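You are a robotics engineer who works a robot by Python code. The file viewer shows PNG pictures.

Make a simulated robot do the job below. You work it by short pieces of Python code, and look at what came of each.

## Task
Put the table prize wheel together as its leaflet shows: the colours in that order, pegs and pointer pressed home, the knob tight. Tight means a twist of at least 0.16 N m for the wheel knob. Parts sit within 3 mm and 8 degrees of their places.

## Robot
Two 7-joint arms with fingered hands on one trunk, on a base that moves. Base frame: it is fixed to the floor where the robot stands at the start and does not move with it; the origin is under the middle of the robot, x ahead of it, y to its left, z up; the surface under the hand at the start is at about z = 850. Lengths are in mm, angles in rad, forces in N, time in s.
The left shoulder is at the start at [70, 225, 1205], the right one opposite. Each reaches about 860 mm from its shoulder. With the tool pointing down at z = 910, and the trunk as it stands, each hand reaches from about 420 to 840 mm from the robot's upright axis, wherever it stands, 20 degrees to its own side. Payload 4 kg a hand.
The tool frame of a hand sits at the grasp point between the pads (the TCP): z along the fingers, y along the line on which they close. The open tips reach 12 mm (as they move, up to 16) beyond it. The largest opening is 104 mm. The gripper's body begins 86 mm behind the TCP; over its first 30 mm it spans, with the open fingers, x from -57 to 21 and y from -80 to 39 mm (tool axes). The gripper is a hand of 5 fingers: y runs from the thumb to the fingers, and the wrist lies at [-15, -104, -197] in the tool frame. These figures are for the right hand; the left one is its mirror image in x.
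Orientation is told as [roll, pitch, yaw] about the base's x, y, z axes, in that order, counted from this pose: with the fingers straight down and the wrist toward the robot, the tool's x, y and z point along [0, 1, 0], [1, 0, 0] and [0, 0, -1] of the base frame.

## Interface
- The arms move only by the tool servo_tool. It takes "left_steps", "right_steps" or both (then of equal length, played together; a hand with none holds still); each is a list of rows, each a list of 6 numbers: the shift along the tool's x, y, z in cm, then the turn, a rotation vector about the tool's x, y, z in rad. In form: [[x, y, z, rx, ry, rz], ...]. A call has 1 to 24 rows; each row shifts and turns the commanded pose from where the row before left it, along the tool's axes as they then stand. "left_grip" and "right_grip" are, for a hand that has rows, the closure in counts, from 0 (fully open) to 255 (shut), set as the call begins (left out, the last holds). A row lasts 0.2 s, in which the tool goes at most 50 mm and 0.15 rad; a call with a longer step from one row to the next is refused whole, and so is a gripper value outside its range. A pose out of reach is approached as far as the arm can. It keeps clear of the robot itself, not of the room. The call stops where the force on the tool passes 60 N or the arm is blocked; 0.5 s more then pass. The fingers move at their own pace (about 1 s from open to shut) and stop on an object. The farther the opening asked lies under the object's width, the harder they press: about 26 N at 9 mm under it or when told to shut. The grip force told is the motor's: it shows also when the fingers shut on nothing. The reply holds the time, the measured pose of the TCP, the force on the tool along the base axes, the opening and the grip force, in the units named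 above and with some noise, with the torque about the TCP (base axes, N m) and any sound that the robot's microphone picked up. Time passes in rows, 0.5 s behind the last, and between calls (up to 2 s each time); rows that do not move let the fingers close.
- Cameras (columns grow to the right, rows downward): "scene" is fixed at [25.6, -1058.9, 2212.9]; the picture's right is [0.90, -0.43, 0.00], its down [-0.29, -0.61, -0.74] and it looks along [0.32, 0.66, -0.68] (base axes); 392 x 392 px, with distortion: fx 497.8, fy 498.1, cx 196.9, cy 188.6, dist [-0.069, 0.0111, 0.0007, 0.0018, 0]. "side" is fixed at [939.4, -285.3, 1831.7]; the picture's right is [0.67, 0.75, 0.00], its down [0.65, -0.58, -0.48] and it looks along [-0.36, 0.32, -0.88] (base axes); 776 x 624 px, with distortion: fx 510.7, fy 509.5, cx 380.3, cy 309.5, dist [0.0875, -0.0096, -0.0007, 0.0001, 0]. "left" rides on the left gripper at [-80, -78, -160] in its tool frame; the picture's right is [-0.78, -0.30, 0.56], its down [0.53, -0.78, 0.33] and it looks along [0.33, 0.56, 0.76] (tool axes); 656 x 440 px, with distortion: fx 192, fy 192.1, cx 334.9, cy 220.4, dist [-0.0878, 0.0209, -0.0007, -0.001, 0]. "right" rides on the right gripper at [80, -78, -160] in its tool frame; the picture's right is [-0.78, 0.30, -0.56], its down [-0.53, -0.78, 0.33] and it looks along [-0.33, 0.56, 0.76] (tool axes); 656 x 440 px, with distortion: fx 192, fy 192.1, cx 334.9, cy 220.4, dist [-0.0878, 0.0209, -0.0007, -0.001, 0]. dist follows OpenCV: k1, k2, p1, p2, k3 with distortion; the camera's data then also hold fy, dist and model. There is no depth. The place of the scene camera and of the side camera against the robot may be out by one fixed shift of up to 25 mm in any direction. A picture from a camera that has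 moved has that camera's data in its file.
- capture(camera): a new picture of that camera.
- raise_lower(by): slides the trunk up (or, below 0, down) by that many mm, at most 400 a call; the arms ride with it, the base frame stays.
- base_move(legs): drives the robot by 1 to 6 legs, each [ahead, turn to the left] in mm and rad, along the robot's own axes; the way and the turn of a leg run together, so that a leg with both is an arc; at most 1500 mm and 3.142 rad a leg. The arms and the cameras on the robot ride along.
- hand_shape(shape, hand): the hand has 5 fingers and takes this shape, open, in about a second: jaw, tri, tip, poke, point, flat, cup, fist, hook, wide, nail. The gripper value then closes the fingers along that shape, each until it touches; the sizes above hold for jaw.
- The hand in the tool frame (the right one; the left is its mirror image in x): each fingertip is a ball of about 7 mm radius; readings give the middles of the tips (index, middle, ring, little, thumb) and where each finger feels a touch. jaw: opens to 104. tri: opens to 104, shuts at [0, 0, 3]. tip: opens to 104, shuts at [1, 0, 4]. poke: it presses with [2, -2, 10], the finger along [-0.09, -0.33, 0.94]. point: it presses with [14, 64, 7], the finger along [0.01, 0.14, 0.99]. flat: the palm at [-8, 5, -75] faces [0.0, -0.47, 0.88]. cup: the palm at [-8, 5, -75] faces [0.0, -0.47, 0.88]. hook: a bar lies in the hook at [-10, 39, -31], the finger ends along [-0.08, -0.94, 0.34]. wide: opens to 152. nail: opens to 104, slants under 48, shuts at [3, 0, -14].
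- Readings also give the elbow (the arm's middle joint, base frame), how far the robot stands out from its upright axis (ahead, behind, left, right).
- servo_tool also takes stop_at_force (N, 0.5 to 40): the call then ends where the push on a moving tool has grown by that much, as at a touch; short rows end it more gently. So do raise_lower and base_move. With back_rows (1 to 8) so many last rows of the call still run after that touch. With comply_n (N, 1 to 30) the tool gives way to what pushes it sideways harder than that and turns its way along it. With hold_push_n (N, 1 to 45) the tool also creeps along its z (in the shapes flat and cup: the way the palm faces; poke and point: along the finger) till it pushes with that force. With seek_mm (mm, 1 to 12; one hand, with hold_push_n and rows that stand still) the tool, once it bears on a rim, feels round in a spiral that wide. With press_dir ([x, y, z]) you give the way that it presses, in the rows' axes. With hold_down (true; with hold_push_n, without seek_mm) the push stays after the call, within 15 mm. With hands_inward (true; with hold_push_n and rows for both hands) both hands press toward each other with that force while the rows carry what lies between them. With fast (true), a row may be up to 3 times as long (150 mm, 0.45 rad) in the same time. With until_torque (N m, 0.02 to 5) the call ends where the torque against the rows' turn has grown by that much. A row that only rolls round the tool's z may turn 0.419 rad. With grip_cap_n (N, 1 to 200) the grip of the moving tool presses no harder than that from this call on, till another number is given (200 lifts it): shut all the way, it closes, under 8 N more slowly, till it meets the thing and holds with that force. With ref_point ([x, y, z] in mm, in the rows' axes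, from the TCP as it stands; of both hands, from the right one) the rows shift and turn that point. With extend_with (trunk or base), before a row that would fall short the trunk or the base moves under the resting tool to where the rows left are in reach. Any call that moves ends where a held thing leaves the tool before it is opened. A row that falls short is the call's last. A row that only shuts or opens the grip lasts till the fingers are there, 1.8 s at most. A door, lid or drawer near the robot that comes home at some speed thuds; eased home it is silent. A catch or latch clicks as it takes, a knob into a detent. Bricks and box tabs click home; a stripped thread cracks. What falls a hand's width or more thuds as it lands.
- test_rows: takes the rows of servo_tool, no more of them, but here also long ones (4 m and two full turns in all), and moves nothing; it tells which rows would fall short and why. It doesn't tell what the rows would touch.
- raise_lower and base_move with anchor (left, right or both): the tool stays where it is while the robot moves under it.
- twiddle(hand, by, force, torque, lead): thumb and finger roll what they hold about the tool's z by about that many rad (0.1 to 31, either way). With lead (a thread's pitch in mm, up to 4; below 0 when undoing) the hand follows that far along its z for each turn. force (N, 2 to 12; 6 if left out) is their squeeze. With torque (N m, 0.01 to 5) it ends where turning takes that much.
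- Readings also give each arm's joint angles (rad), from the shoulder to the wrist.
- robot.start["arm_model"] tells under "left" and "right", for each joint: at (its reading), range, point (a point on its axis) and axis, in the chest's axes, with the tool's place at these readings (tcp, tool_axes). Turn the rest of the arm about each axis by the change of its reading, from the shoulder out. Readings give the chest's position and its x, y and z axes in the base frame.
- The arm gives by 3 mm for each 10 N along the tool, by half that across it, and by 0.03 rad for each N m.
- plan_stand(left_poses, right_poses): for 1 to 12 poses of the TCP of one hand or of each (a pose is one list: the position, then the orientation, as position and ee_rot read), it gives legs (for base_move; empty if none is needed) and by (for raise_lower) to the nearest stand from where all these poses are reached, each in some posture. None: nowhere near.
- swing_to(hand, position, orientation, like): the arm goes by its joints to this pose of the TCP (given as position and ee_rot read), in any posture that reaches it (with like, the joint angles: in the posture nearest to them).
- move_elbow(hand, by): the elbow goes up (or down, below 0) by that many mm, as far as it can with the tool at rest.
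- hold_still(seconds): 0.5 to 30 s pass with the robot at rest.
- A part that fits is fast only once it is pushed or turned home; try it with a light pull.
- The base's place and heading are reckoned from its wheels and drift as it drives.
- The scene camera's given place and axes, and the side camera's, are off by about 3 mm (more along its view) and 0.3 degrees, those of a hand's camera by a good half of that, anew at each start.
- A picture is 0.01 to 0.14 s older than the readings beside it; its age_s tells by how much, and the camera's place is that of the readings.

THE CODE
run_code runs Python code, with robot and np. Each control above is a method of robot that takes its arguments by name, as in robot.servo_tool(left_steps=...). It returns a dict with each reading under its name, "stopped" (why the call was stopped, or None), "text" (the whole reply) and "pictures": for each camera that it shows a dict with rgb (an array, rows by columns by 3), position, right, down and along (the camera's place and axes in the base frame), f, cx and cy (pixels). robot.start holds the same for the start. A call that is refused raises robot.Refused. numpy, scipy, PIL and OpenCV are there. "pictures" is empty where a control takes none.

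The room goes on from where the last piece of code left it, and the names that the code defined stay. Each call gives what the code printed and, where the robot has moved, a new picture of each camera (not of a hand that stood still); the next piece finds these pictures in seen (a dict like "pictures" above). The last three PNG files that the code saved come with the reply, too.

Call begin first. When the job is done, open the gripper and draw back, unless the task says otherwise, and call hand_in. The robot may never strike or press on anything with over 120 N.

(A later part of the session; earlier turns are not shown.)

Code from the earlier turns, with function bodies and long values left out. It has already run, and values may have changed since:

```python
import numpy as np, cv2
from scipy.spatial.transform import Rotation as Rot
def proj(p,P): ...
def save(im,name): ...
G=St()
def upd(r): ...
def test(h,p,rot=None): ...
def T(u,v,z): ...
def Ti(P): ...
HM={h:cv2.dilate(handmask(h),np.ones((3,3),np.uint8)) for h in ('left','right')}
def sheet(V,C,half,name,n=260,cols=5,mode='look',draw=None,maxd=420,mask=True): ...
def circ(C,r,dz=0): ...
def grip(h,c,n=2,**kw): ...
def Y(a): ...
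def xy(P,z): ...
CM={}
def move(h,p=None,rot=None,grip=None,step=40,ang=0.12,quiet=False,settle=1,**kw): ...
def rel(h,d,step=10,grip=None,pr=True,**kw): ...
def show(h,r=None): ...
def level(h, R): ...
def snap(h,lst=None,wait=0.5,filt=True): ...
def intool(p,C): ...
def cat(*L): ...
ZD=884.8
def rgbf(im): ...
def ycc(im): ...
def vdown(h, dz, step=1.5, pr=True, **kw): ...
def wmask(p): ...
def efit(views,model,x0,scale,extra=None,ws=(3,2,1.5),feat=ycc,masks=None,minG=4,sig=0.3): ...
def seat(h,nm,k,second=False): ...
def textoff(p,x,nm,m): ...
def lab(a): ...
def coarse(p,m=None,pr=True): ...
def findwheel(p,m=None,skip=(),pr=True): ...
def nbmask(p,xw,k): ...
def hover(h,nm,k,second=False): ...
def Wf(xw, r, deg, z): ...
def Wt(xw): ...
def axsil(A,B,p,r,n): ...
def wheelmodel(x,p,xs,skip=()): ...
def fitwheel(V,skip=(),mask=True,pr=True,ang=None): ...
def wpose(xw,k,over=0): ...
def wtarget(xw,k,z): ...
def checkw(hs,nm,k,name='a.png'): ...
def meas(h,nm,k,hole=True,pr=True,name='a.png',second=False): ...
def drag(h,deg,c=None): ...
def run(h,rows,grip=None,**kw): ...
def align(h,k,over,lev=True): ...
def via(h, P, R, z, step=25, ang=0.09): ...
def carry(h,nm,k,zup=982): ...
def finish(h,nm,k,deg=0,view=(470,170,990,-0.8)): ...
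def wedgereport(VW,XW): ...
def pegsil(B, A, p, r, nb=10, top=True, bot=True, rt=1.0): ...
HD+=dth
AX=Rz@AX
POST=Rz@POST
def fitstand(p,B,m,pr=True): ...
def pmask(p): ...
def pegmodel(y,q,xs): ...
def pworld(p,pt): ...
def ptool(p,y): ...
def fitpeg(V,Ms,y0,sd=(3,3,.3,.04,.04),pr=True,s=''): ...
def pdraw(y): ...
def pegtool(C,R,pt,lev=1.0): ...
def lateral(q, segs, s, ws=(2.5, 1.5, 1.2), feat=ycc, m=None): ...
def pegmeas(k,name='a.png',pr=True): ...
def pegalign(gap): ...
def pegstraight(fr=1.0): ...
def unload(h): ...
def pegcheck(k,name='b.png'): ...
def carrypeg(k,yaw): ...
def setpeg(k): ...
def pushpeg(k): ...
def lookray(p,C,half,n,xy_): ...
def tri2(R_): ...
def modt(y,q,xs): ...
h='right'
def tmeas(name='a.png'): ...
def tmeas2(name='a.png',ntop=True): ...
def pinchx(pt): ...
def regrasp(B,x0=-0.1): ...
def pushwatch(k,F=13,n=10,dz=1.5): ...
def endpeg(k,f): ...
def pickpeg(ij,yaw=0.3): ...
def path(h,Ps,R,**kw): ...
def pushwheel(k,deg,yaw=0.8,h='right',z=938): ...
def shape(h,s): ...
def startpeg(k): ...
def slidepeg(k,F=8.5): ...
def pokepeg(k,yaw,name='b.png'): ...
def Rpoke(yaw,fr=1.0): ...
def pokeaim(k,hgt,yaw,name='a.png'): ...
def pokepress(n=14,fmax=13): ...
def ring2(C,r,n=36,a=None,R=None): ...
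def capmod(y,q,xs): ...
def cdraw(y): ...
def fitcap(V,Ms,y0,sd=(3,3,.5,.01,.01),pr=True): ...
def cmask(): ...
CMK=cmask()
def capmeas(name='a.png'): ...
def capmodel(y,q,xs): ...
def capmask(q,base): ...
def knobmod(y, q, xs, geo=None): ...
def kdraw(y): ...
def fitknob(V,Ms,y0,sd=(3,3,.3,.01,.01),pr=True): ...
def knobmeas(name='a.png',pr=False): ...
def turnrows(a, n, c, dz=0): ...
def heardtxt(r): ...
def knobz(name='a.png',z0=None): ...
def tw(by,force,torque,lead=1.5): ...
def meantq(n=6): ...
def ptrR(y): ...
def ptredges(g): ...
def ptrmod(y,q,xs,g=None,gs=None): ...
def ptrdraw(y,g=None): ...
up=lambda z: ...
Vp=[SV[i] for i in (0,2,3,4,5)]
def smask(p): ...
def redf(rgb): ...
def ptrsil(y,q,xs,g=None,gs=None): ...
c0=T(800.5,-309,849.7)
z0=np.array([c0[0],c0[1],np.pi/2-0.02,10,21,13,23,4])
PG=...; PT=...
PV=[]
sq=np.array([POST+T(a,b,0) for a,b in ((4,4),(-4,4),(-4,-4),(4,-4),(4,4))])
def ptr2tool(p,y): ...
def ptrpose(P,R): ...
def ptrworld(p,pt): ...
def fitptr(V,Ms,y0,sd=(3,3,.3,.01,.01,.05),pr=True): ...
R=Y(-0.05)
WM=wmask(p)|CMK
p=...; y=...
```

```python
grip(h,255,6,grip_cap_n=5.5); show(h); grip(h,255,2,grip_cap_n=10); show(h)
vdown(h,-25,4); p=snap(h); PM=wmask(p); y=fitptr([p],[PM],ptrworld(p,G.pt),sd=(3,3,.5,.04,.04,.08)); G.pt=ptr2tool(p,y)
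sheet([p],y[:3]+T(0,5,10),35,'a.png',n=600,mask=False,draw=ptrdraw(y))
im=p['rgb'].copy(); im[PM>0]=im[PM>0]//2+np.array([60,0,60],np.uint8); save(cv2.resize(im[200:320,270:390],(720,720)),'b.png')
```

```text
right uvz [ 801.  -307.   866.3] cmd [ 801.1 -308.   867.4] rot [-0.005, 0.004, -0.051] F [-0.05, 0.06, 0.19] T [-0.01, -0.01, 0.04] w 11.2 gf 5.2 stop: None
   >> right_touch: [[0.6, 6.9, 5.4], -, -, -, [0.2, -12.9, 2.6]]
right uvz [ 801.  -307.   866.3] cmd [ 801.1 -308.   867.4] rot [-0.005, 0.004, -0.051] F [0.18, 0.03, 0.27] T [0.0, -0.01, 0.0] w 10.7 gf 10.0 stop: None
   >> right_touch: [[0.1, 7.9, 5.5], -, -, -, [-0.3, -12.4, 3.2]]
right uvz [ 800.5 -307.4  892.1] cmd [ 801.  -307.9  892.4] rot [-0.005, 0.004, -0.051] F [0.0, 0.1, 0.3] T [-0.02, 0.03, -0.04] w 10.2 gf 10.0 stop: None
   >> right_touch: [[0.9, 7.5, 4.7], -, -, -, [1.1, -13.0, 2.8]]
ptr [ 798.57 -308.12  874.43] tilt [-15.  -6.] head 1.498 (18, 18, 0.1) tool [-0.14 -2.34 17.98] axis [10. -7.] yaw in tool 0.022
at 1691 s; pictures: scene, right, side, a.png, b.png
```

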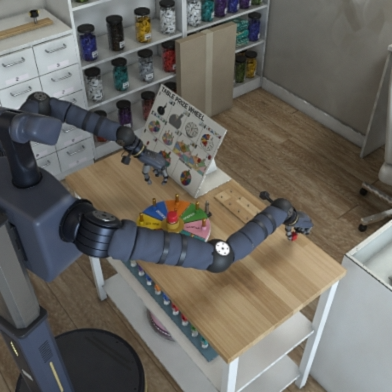

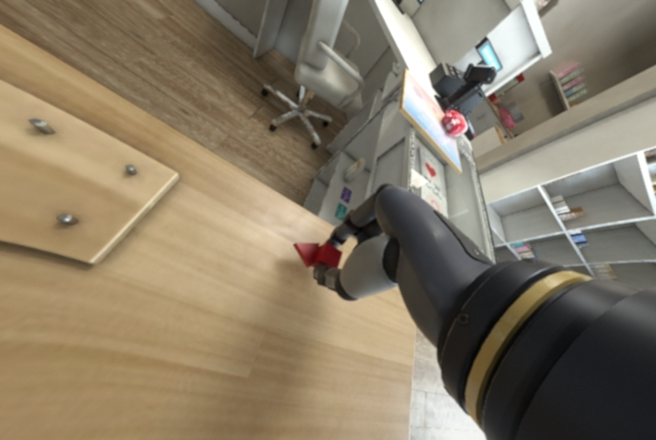

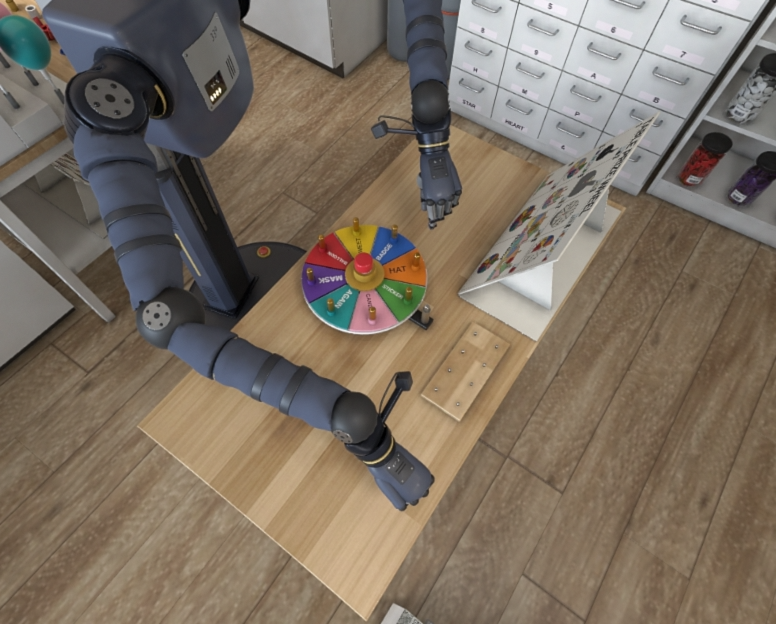

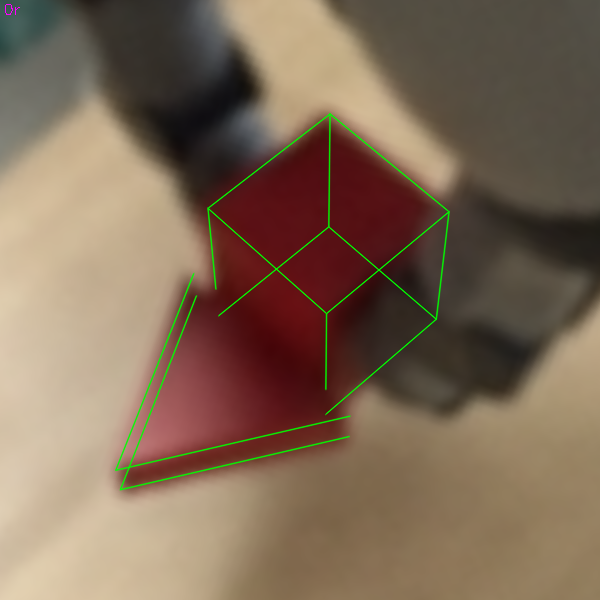

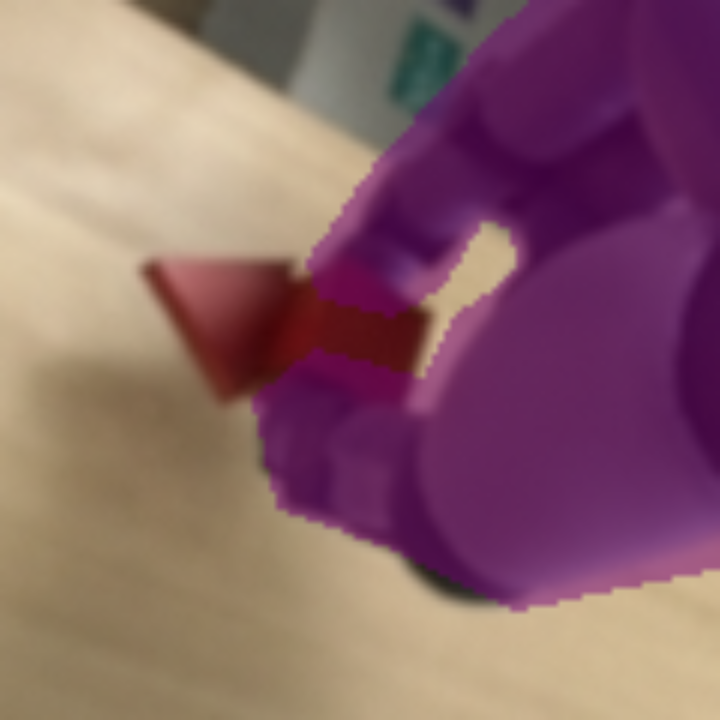

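```python
PM2=np.zeros((440,656),np.uint8); cv2.fillPoly(PM2,[np.array([(311,268),(319,261),(326,258),(334,260),(339,259),(345,250),(354,238),(380,200),(420,200),(420,300),(355,303),(314,288)],np.int32)],255)
HEAD=np.pi+np.arctan2(Ti(POST-AX)[1],Ti(POST-AX)[0])
def ptrtool(C,pt,lev=0):
    Rw=ptrR(np.r_[0,0,0,0,0,HEAD]); R=Rw@pt[1].T
    if lev<1:
        rv=np.cross(R[:,2],[0,0,-1.]); R=Rot.from_rotvec(rv*(1-lev)).as_matrix()@R
    return C-R@pt[0],R
y=fitptr([p],[PM2],y,sd=(3,3,.5,.04,.04,.08)); G.pt=ptr2tool(p,y)
P,R=ptrtool(POST+[0,0,35],G.pt); move(h,xy(CM[h][0],985),None,step=20,quiet=True,settle=0); move(h,xy(P+T(25,-20,0),985),R,step=25,ang=0.1,quiet=True); move(h,P,R,step=8,quiet=True)
def postmod(y,q,xs):
    C=y[:3]; v=(xs[:3]-q['position']); a0=np.arctan2(v[1],v[0])
    return cat(axsil(C-[0,0,50],C-[0,0,15],q,8,14))
def ptrmeas(name='a.png'):
    p=snap('right'); pl=snap('left',wait=0); y0=ptrworld(p,G.pt)
    def hull(q,base):
        m=capmask(q,base); uv=proj(q,np.vstack(ptrdraw(y0))); cv2.fillConvexPoly(m,cv2.convexHull(uv.astype(np.int32)),255); return cv2.dilate(m,np.ones((5,5),np.uint8))
    xw=fitwheel([p],mask=hull(p,CMK),pr=False); xl=fitwheel([pl],mask=hull(pl,HM['left']),pr=False); G.ang=xl[3]
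    print('wheel r',Ti(xw[:3]),'l',Ti(xl[:3]),'ang %.1f'%G.ang)
    y1=fitptr([p],[PM2],y0,sd=(3,3,.3,.03,.03,.06)); G.pt=ptr2tool(p,y1)
    d=y1[:3]-POST; print('off',Ti(d),'head err %.3f'%(y1[5]-HEAD))
    sq=np.array([POST+T(a,b,0) for a,b in ((4,4),(-4,4),(-4,-4),(4,-4),(4,4))])
    save(np.hstack([sheet([q],POST+[0,0,5],42,None,n=650,mask=False,maxd=600,draw=ptrdraw(y1)+[sq,circ(POST,8,-12)]) for q in (p,pl)]),name)
    G.pm=(p,y1,xw,d); G.pl=pl; return d
d=ptrmeas()
```

```text
ptr [ 798.31 -308.22  874.39] tilt [-19. -10.] head 1.481 (24, 24, 0.09) tool [-0.26 -2.6  18.03] axis [ 16. -11.] yaw in tool 0.040
wheel r [484.28 -15.44 883.63] l [483.16 -15.16 884.99] ang 0.8
ptr [641.53 -14.7  959.65] tilt [  6. -10.] head 3.168 (25, 25, 0.06) tool [ 0.48 -2.98 18.02] axis [15. -5.] yaw in tool 0.023
off [-0.75 -0.55 34.93] head err 0.018
at 1699 s; pictures: scene, right, side, a.png
```

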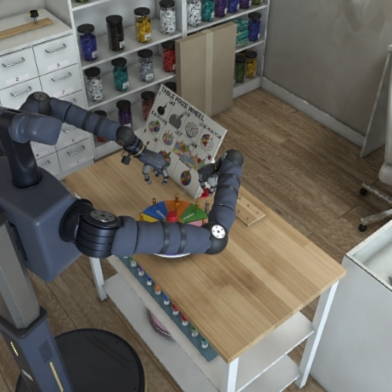

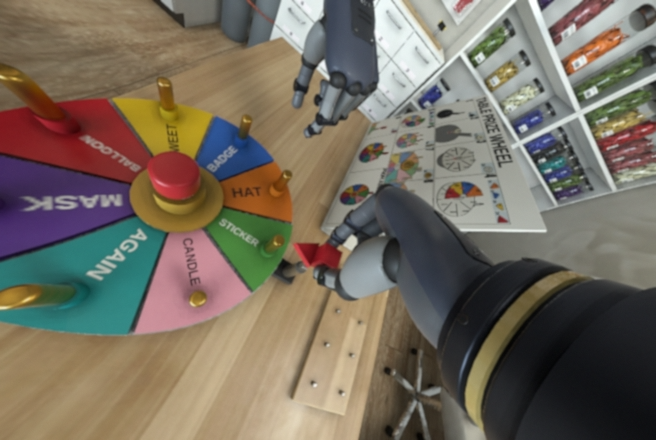

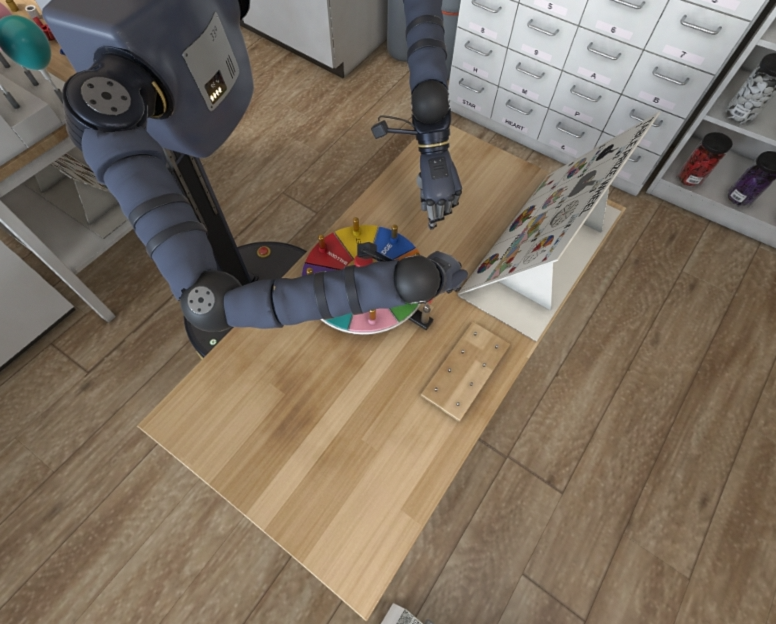

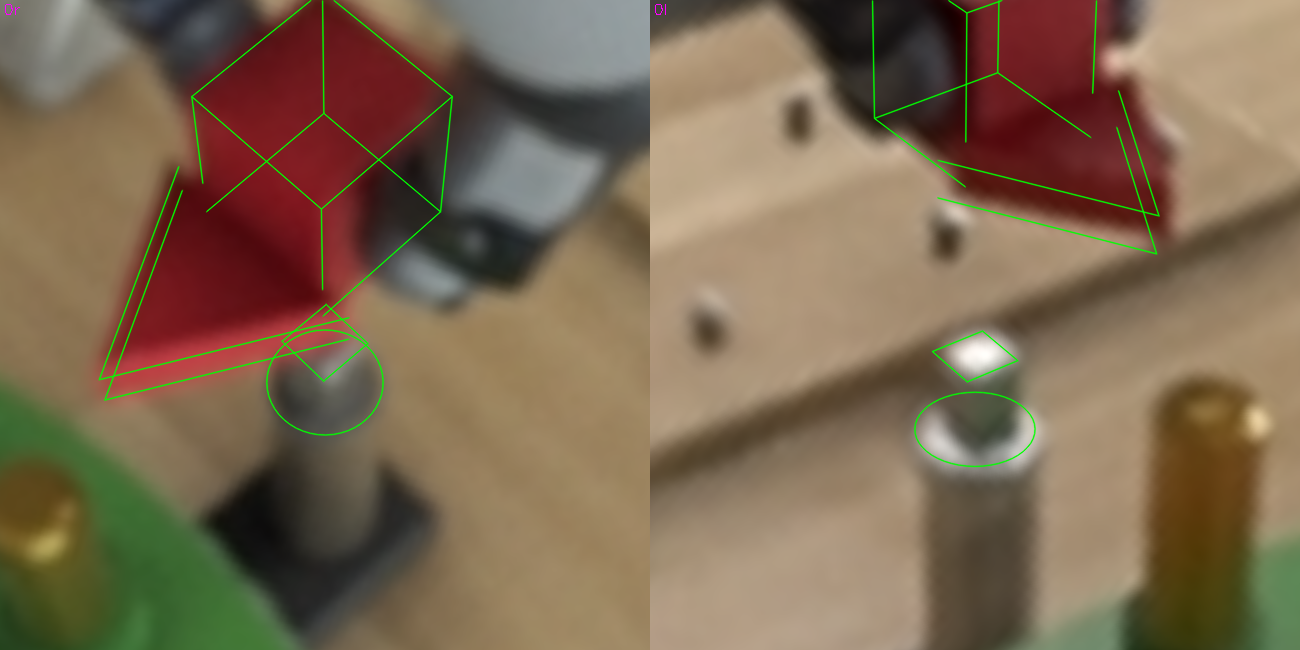

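```python
def fingermask(q,p):
    m=HM['left'].copy()
    for c0,c1,r in (([0.5,14.5,4],[0,32,-30],10.5),):
        pts=[]
        for c in (c0,c1):
            Cw=p['tp']+p['tR']@np.array(c,float); 
            for a in np.linspace(0,2*np.pi,16):
                for b in (-1.2,-0.6,0,0.6,1.2): pts.append(Cw+r*np.array([np.cos(a)*np.cos(b),np.sin(a)*np.cos(b),np.sin(b)]))
        cv2.fillConvexPoly(m,cv2.convexHull(np.round(proj(q,np.array(pts))).astype(np.int32)),255)
    return m
def ptrmeas(name='a.png'):
    p=snap('right'); pl=snap('left',wait=0); y0=ptrworld(p,G.pt)
    def hull(q,base):
        m=capmask(q,base); uv=proj(q,np.vstack(ptrdraw(y0))); cv2.fillConvexPoly(m,cv2.convexHull(uv.astype(np.int32)),255); return cv2.dilate(m,np.ones((3,3),np.uint8))
    mr,ml=hull(p,PM2|CMK),hull(pl,HM['left'])
    xw=fitwheel([p],mask=mr,pr=False); xl=fitwheel([pl],mask=ml,pr=False); G.ang=xl[3]
    pl['position']=pl['position']+xw[:3]-xl[:3]
    P0=POST+np.r_[(xw[:2]-AX[:2])*0.7,(xw[2]-ZD)*0.7]
    Pp=efit([p,pl],lambda y,q,xs:axsil(np.r_[y,P0[2]-62],np.r_[y,P0[2]-15],q,7.7,16),P0[:2],[1,1],lambda y:(y-P0[:2])/1.0,(2.5,2,1.5),rgbf,[mr,ml]); f1=G.fit; Pp=np.r_[Pp,P0[2]]
    y1=fitptr([p],[PM2],y0,sd=(3,3,.5,.03,.03,.06),pr=False)
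    y=fitptr([p,pl],[PM2,fingermask(pl,p)],y1,sd=(3,3,2,.03,.03,.06)); G.pt=ptr2tool(p,y)
    d=y[:3]-Pp; print('post',Ti(Pp),f1,'off',Ti(d),'own',Ti(y1[:3]-P0),'head err %.3f'%(y[5]-HEAD),'wheel %.1f'%G.ang)
    sq=np.array([Pp+T(a,b,0) for a,b in ((4,4),(-4,4),(-4,-4),(4,-4),(4,4))])
    save(np.hstack([sheet([q],Pp+[0,0,0],42,None,n=650,mask=False,maxd=600,draw=ptrdraw(y)+[sq,circ(Pp,8,-12),circ(Pp,8,-45)]) for q in (p,pl)]),name)
    G.pm=(p,y,xw,d); G.pl=pl; return d
rel(h,T(1.0,1.0,-29),pr=False); d=ptrmeas()
```

```text
ptr [641.53 -14.19 931.37] tilt [-7. 11.] head 3.182 (56, 56, 0.17) tool [ 1.06 -3.34 17.36] axis [-8.  2.] yaw in tool 0.009
post [642.42 -14.4  923.98] (50, 56, 0.21) off [-0.89  0.21  7.39] own [-0.77  0.38  6.76] head err 0.032 wheel 0.8
at 1700 s; pictures: scene, right, side, a.png
```

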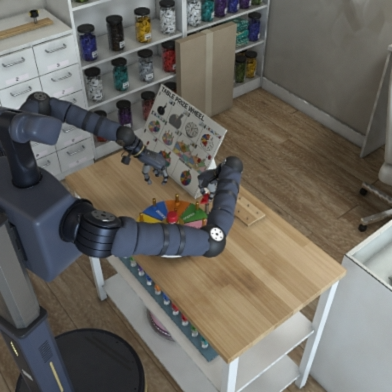

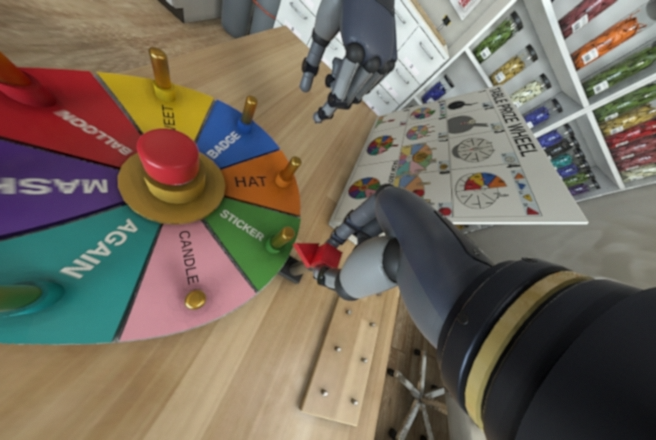

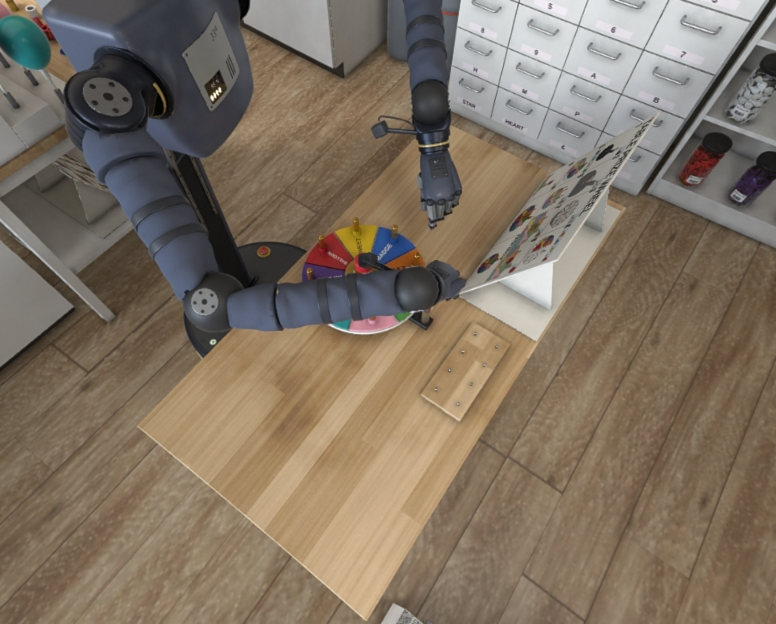

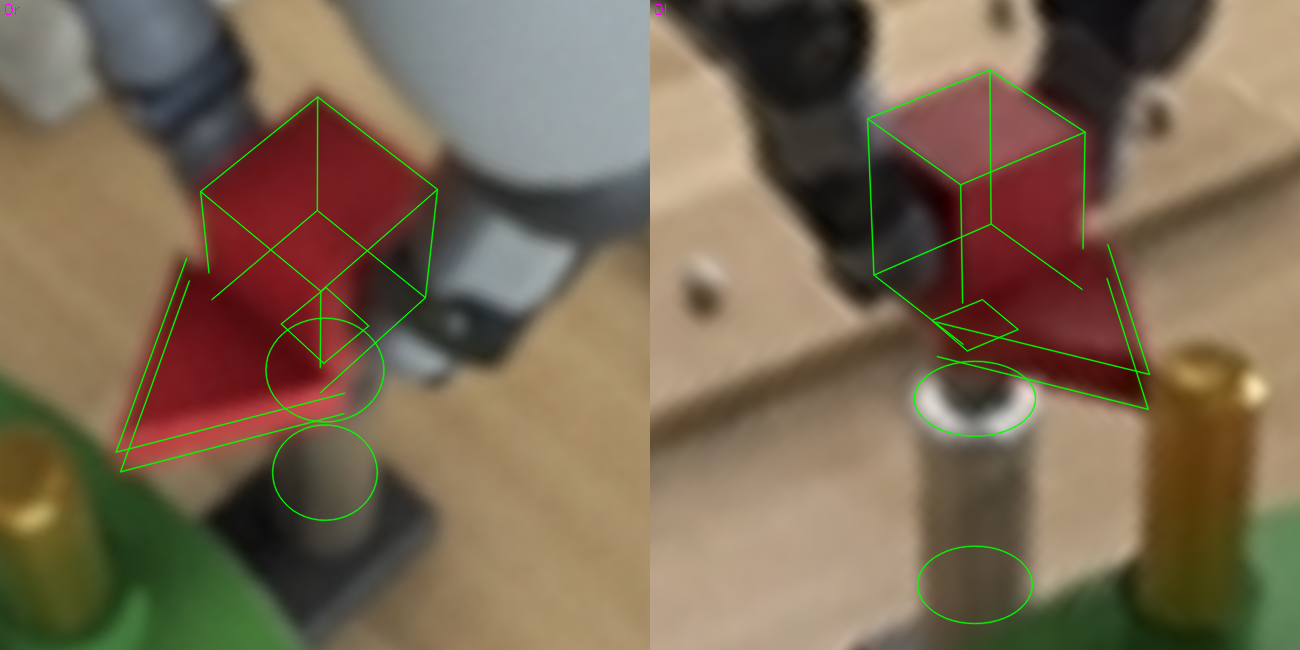

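```python
c=CM[h][0]+CM[h][1]@G.pt[0]; Rr=Rot.from_rotvec([0,0,-0.027]).as_matrix()
move(h,c-d+[0,0,3]+Rr@(CM[h][0]-c),Rr@CM[h][1],step=2,ang=0.02,quiet=True); d=ptrmeas()
if np.linalg.norm(d[:2])>0.5: rel(h,np.r_[-d[:2]*0.8,0],pr=False); d=ptrmeas()
assert np.linalg.norm(d[:2])<1.0
for i in range(7):
    r=vdown(h,1.4,0.7,pr=False,stop_at_force=4); st=r['stopped']; hs=heardtxt(r); r=upd(robot.hold_still(seconds=0.5)); f=r['right_mean force']
    print('z %.1f cmd %.1f'%(r['right_position'][2],CM[h][0][2]),f,hs+heardtxt(r))
    if f[2]>2.0 or st: break
d=ptrmeas()
```

```text
ptr [642.17 -14.71 927.93] tilt [-14.  11.] head 3.160 (54, 54, 0.21) tool [ 0.92 -3.58 16.49] axis [-8. 10.] yaw in tool 0.009
post [642.48 -14.59 924.82] (49, 52, 0.13) off [-0.31 -0.12  3.12] own [-0.93 -0.13  2.25] head err 0.010 wheel 0.8
z 943.5 cmd 943.1 [-0.15, -0.14, -0.27] []
z 941.0 cmd 941.6 [-0.03, 0.3, -0.31] []
z 940.4 cmd 940.2 [-0.06, -1.05, 0.18] []
z 938.3 cmd 938.8 [-0.26, -0.8, 0.08] []
z 938.2 cmd 937.5 [0.01, -0.43, 0.07] []
z 936.4 cmd 936.1 [-0.03, -0.87, 0.45] []
z 934.0 cmd 934.6 [-0.93, -0.92, 0.38] []
ptr [642.56 -14.61 918.85] tilt [-17.  12.] head 3.165 (52, 54, 0.21) tool [ 0.57 -3.56 15.86] axis [-10.  13.] yaw in tool 0.004
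post [642.58 -14.3  925.07] (37, 39, 0.14) off [-0.02 -0.31 -6.22] own [-0.84 -0.32 -6.86] head err 0.015 wheel 0.8
at 1710 s; pictures: scene, right, side, a.png
```

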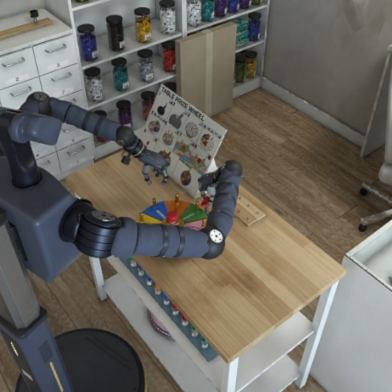

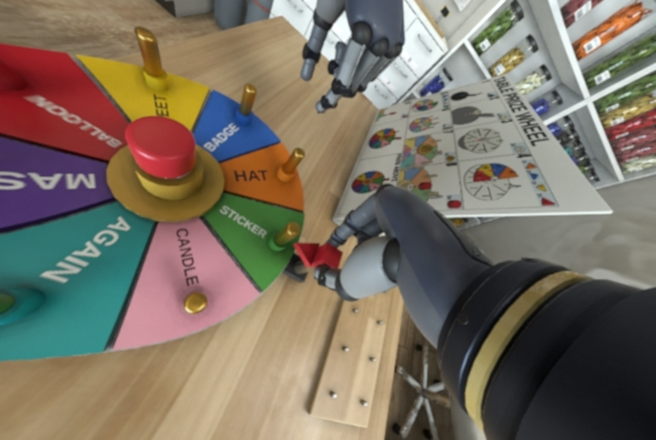

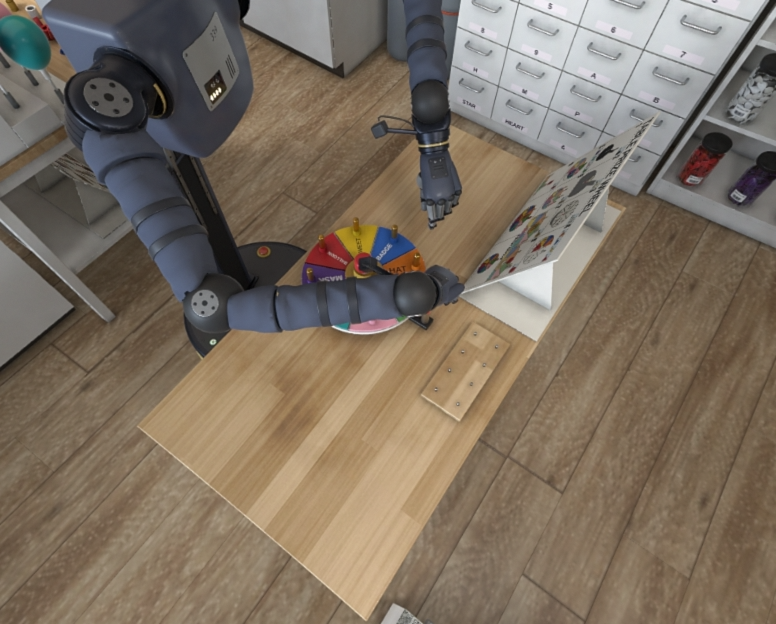

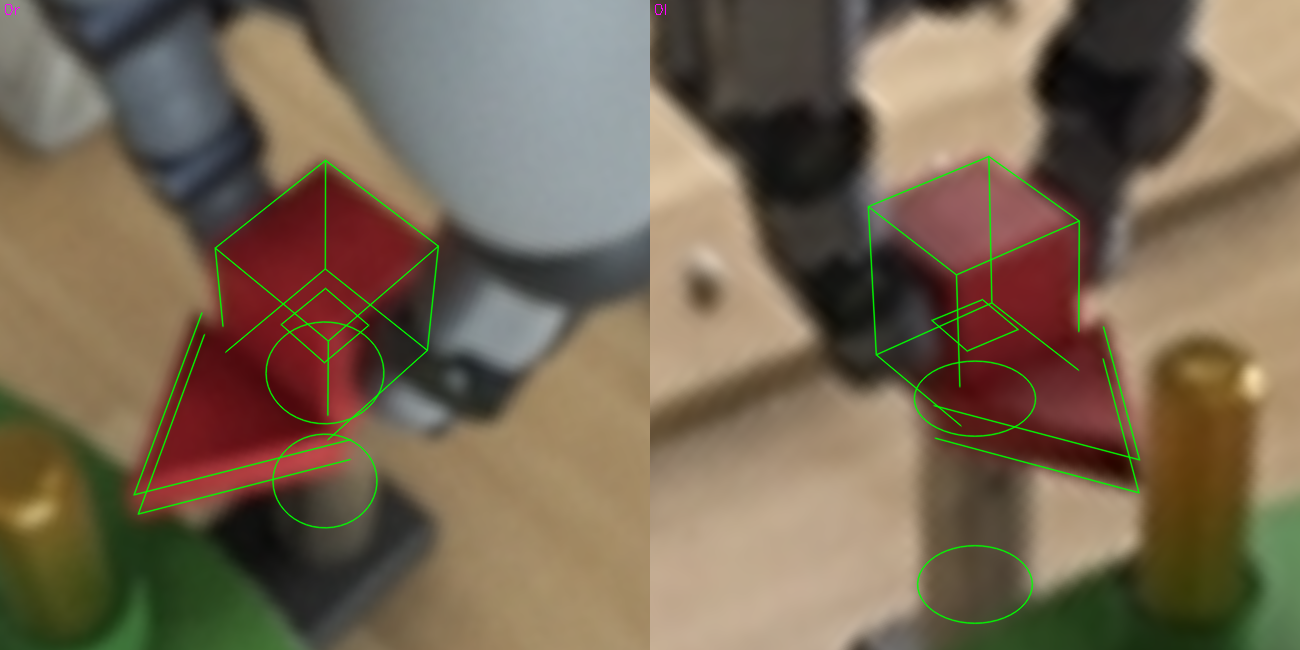

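```python
grip(h,255,1,grip_cap_n=15); heard=0
for i in range(12):
    r=vdown(h,1.2,0.6,pr=False); st=r['stopped']; hs=heardtxt(r); r=upd(robot.hold_still(seconds=0.5)); f=r['right_mean force']; hs+=heardtxt(r)
    print('z %.1f cmd %.1f'%(r['right_position'][2],CM[h][0][2]),f,r['right_grip_width'],r['right_grip_force'],hs,st or '')
    if hs or heard: heard+=1
    if f[2]>15 or st or heard>=4 or (heard and f[2]>11) or CM[h][0][2]<923: break
d=ptrmeas()
```

```text
z 933.9 cmd 933.5 [0.04, -0.89, -0.12] 10.2 15.1 [] 
z 933.2 cmd 932.4 [1.4, -0.48, 1.35] 10.2 14.8 [] 
z 930.3 cmd 931.2 [1.66, -0.91, 1.16] 10.2 14.6 [] 
z 930.2 cmd 930.0 [2.48, -0.68, 0.94] 10.0 15.5 [] 
z 929.2 cmd 928.8 [2.47, -0.83, 1.12] 10.0 15.0 [] 
z 928.8 cmd 927.7 [3.21, -1.64, 4.09] 10.0 14.8 ['heard: snap'] 
z 929.3 cmd 929.1 [2.12, -1.92, 5.18] 11.5 15.4 [] 
z 929.3 cmd 928.6 [0.37, -2.25, 5.64] 10.9 15.1 [] 
z 929.2 cmd 928.0 [1.39, -2.56, 6.93] 10.9 15.0 [] 
ptr [640.89 -16.06 913.67] tilt [-10.  13.] head 3.156 (55, 55, 0.5) tool [ 2.44 -5.24 14.36] axis [-11.   8.] yaw in tool 0.014
post [642.69 -14.48 924.64] (29, 31, 0.14) off [ -1.8   -1.58 -10.96] own [ -1.9   -0.9  -12.41] head err 0.006 wheel 0.8
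at 1722 s; pictures: scene, right, side, a.png
```

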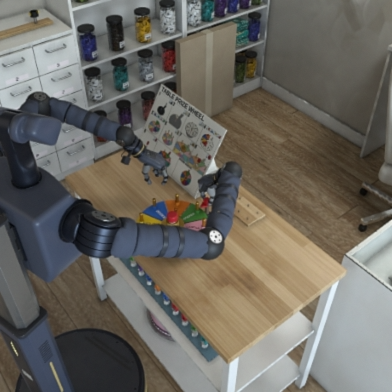

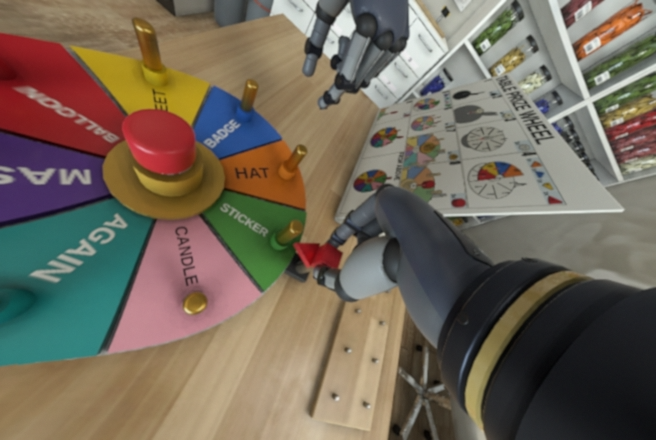

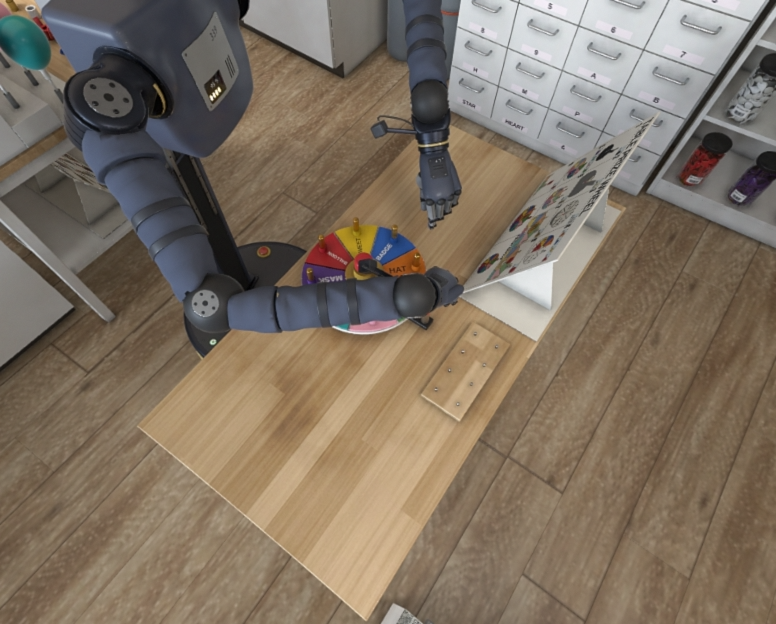

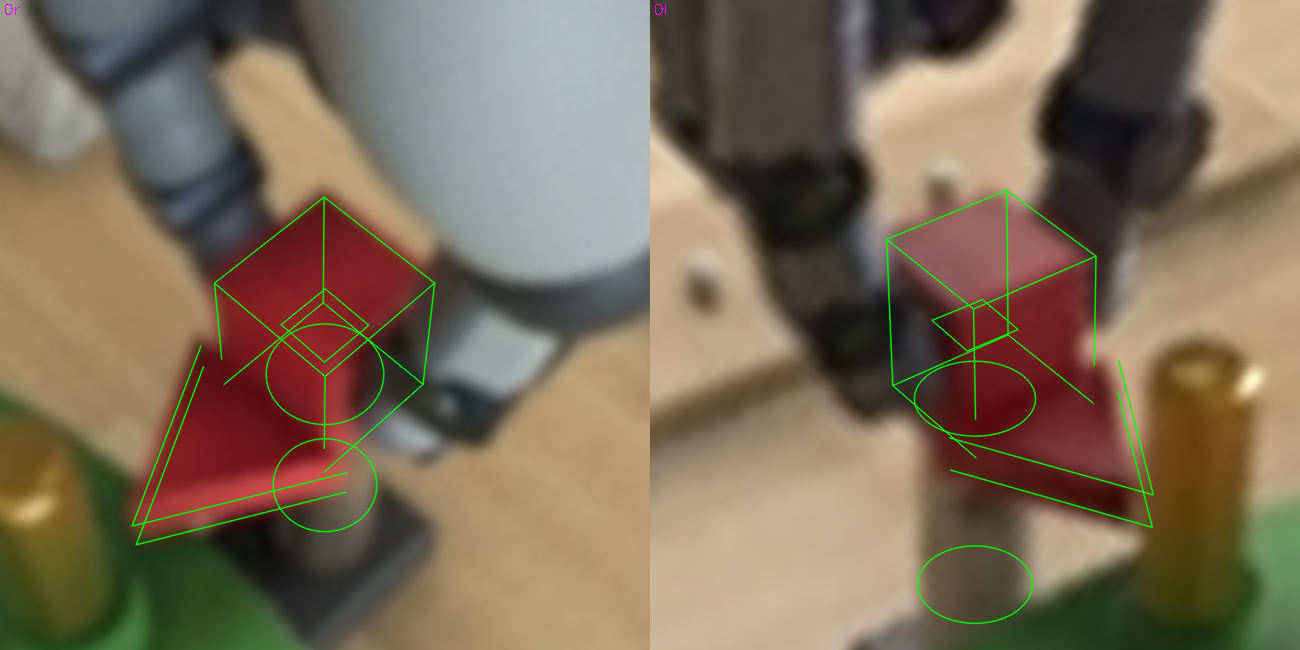

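```python
vdown(h,-1.5,0.75,pr=False); grip(h,160,4); vdown(h,-60,8,pr=False)
FV=[]
for P,yw in [((700,-50,990),1.2),((690,-40,990),0.5),((620,-130,1000),0.7),((560,-60,1030),0.6)]:
    move(h,T(*P),Y(yw),quiet=True); q=snap(h); FV.append(q)
FV.append(snap('left'))
xs_=[fitwheel([q],mask=capmask(q,HM[q['hand']])) for q in FV]
for q,x in zip(FV,xs_): q['position']=q['position']+np.r_[AX[:2],ZD]-x[:3]
y0=np.r_[POST-[0,0,12],0,0,HEAD]; yp=fitptr(FV,[HM[q['hand']] for q in FV],y0,sd=(3,3,3,.05,.05,.1)); print('pointer vs post shoulder',Ti(yp[:3]-y0[:3]),np.degrees(yp[5]-HEAD))
sheet(FV,POST+T(-8,0,-5),40,'a.png',n=400,cols=3,mask=False,maxd=600,draw=ptrdraw(y0))
sheet([FV[3]],xy(AX+T(20,0,0),900),170,'b.png',n=900,mask=False,maxd=600,mode='patch')
save(cv2.resize(FV[1]['rgb'],(1312,880),interpolation=cv2.INTER_CUBIC),'c.png')
```

```text
wheel [484.08 -15.56 885.26] ang 1.01 tilt [-2.  6.] (120, 128, 0.28) 16
wheel [483.8  -15.28 885.13] ang 1.03 tilt [ 6. -2.] (91, 108, 0.27) 12
wheel [483.81 -14.71 883.83] ang 0.81 tilt [-9. -4.] (175, 182, 0.36) 27
wheel [484.34 -16.48 884.16] ang 0.72 tilt [-8. -3.] (250, 270, 0.21) 30
wheel [483.57 -15.47 885.13] ang 0.96 tilt [-0. -3.] (246, 260, 0.19) 26
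ptr [641.65 -14.56 912.46] tilt [ -4. -15.] head 3.145 (175, 184, 0.28) tool [66.59 11.77 77.09] axis [20.  5.] yaw in tool -0.369
pointer vs post shoulder [-0.63 -0.41 -0.26] -0.2569680674307413
at 1735 s; pictures: scene, right, side, a.png, b.png, c.png
```

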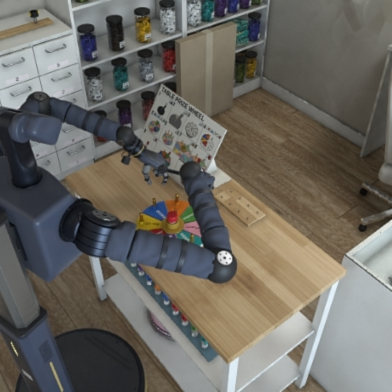

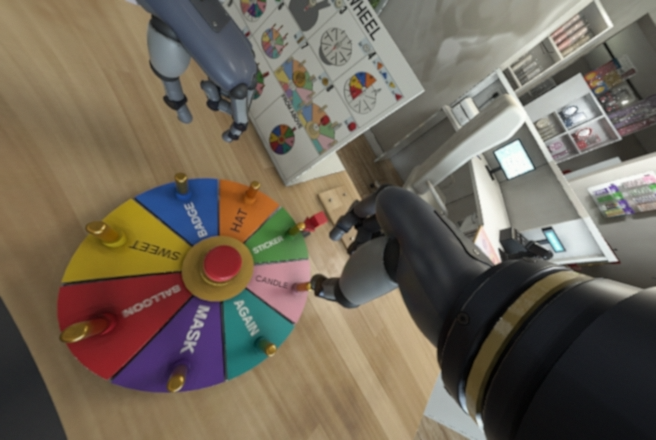

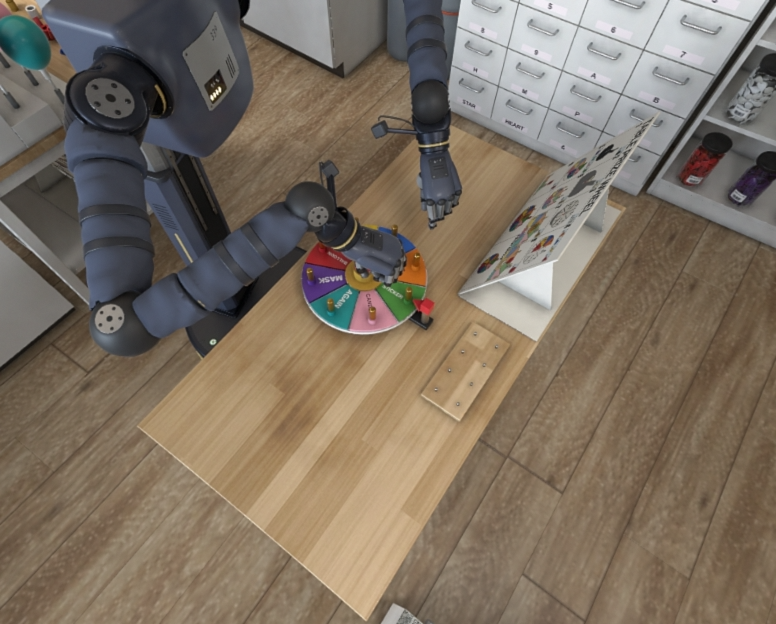

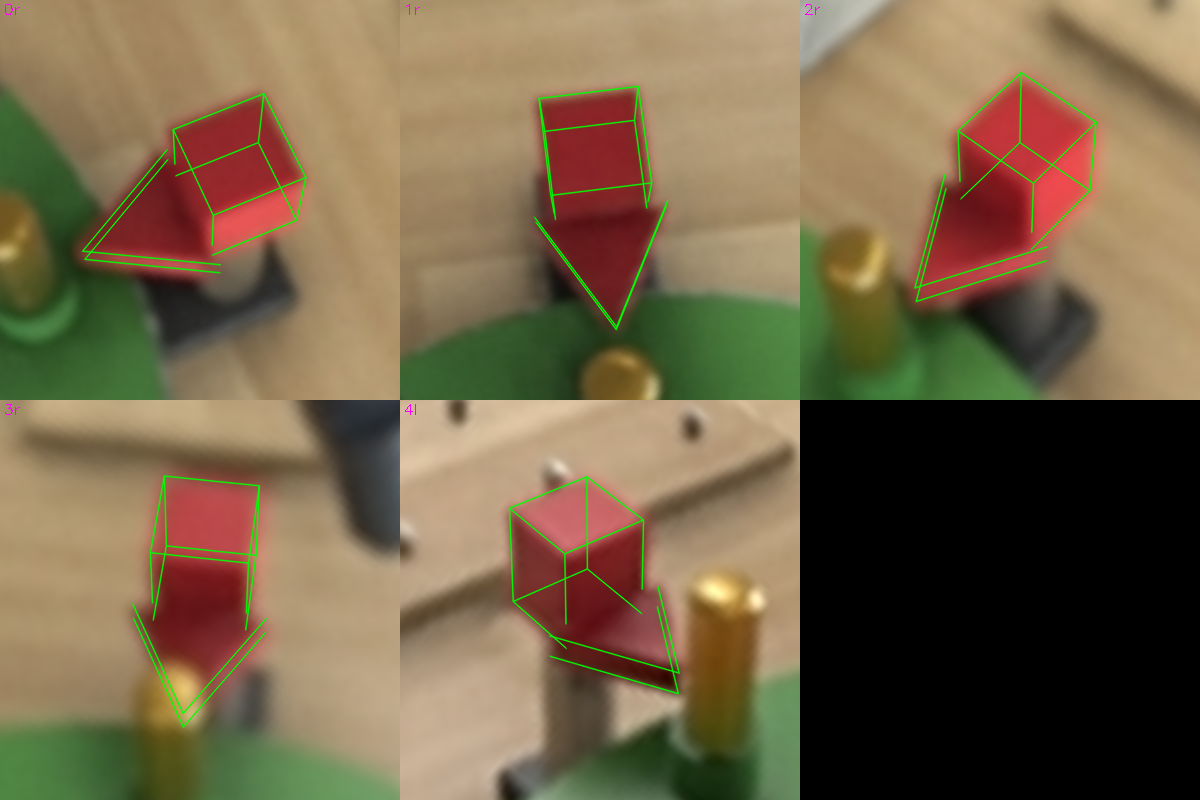

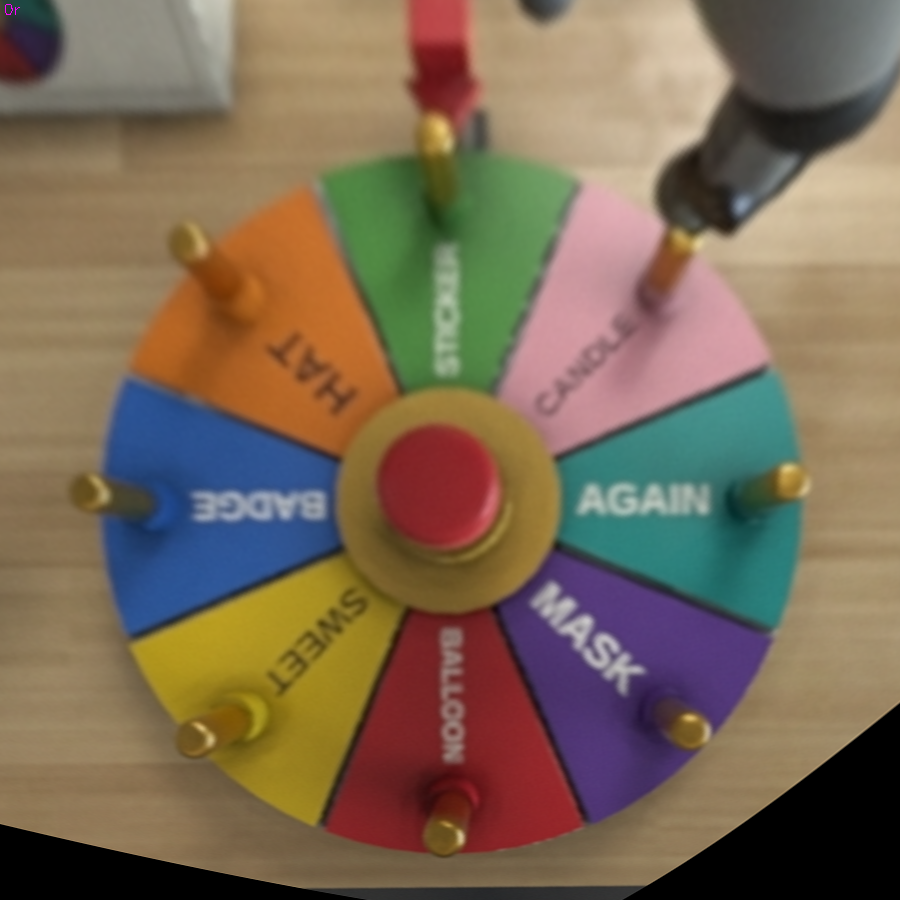

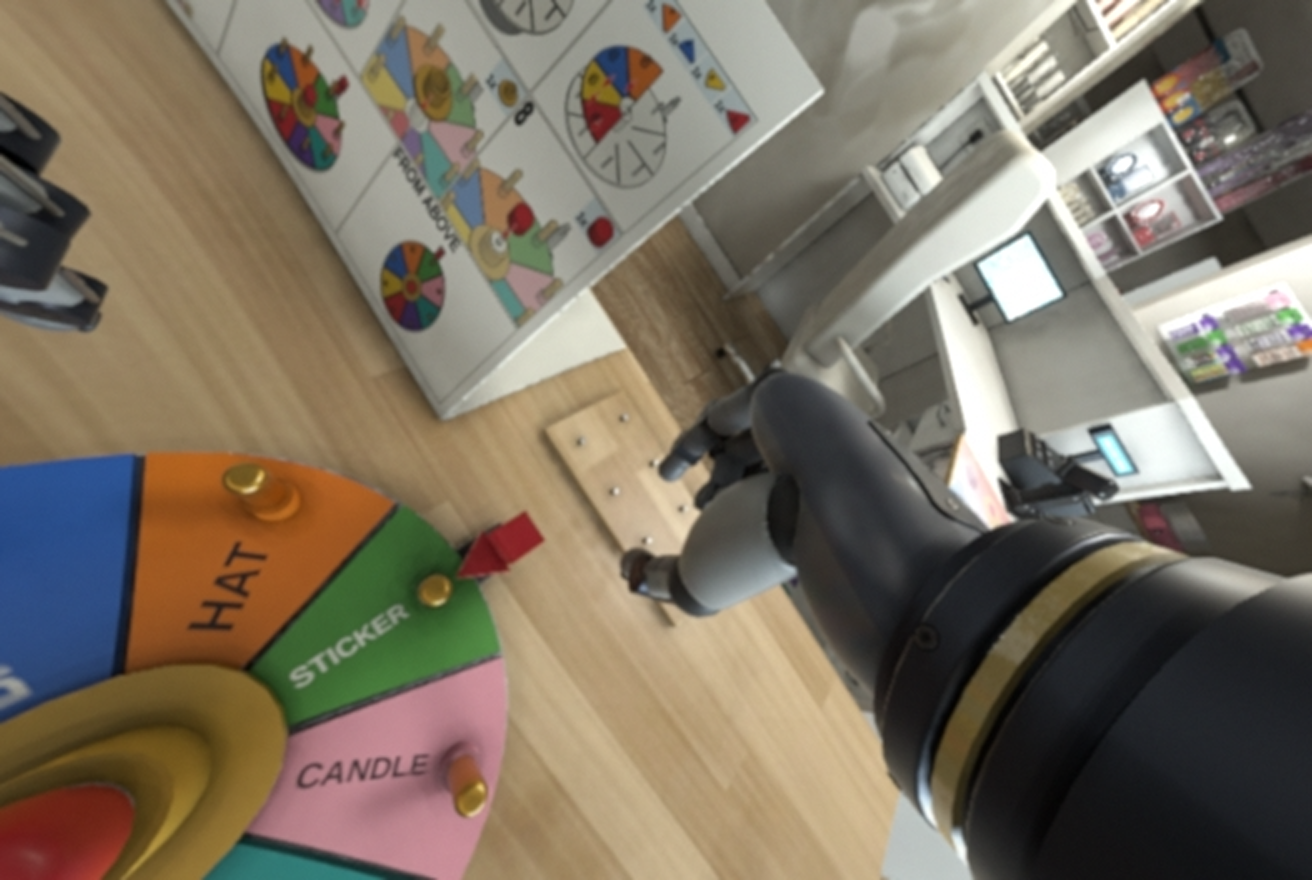

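```python
R=Y(1.0); move(h,xy(AX,1000),R,grip=120,quiet=True); level(h,R); move(h,xy(AX+T(0.2,0.6,0),949),R,step=8,quiet=True,stop_at_force=5)
t=knobz(); rel(h,G.kp['tR']@[t[0]-0.2,t[1]*0.8,0],pr=False); t=knobz()
t0,f0,_=meantq(6); snd=[]
snd+=heardtxt(grip(h,255,5,grip_cap_n=6)); snd+=heardtxt(grip(h,255,2,grip_cap_n=13)); c=np.array([t[0],t[1]]); tot=0; done=False
for i in range(10):
    st=0.04 if i<2 else 0.02
    r=run(h,turnrows(st,1,c,0)); tot+=st; snd+=heardtxt(r); A=[]
    for j in range(4):
        r=upd(robot.hold_still(seconds=0.5)); snd+=heardtxt(r); A.append(round(r['right_wrist_torque'][2]-t0[2],2))
        if len(A)>=2 and np.mean(A[-2:])>0.18: done=True; break
    print('turn %.2f'%tot,A)
    if done: break
snd+=heardtxt(grip(h,120,3)); print('sounds',snd); t=knobz(); vdown(h,-70,8,pr=False)
```

```text
knob foot z 932.86 (left only 933.20) in tool [-1.36 -1.86 16.56] wheel [483.57 -15.42 884.96] ang 0.9 (68, 72, 0.34)
knob foot z 932.86 (left only 933.52) in tool [ 0.43 -0.27 17.48] wheel [483.32 -15.26 884.92] ang 0.8 (72, 72, 0.25)
turn 0.04 [np.float64(0.02), np.float64(-0.02), np.float64(0.01), np.float64(-0.02)]
turn 0.08 [np.float64(0.06), np.float64(0.07), np.float64(0.08), np.float64(0.09)]
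turn 0.10 [np.float64(0.16), np.float64(0.19), np.float64(0.14), np.float64(0.22)]
turn 0.12 [np.float64(0.22), np.float64(0.17)]
sounds []
knob foot z 932.74 (left only 933.38) in tool [ 0.22 -0.55 17.41] wheel [483.32 -15.32 884.9 ] ang 0.9 (72, 72, 0.26)
at 1761 s; pictures: scene, right, side, a.png
```

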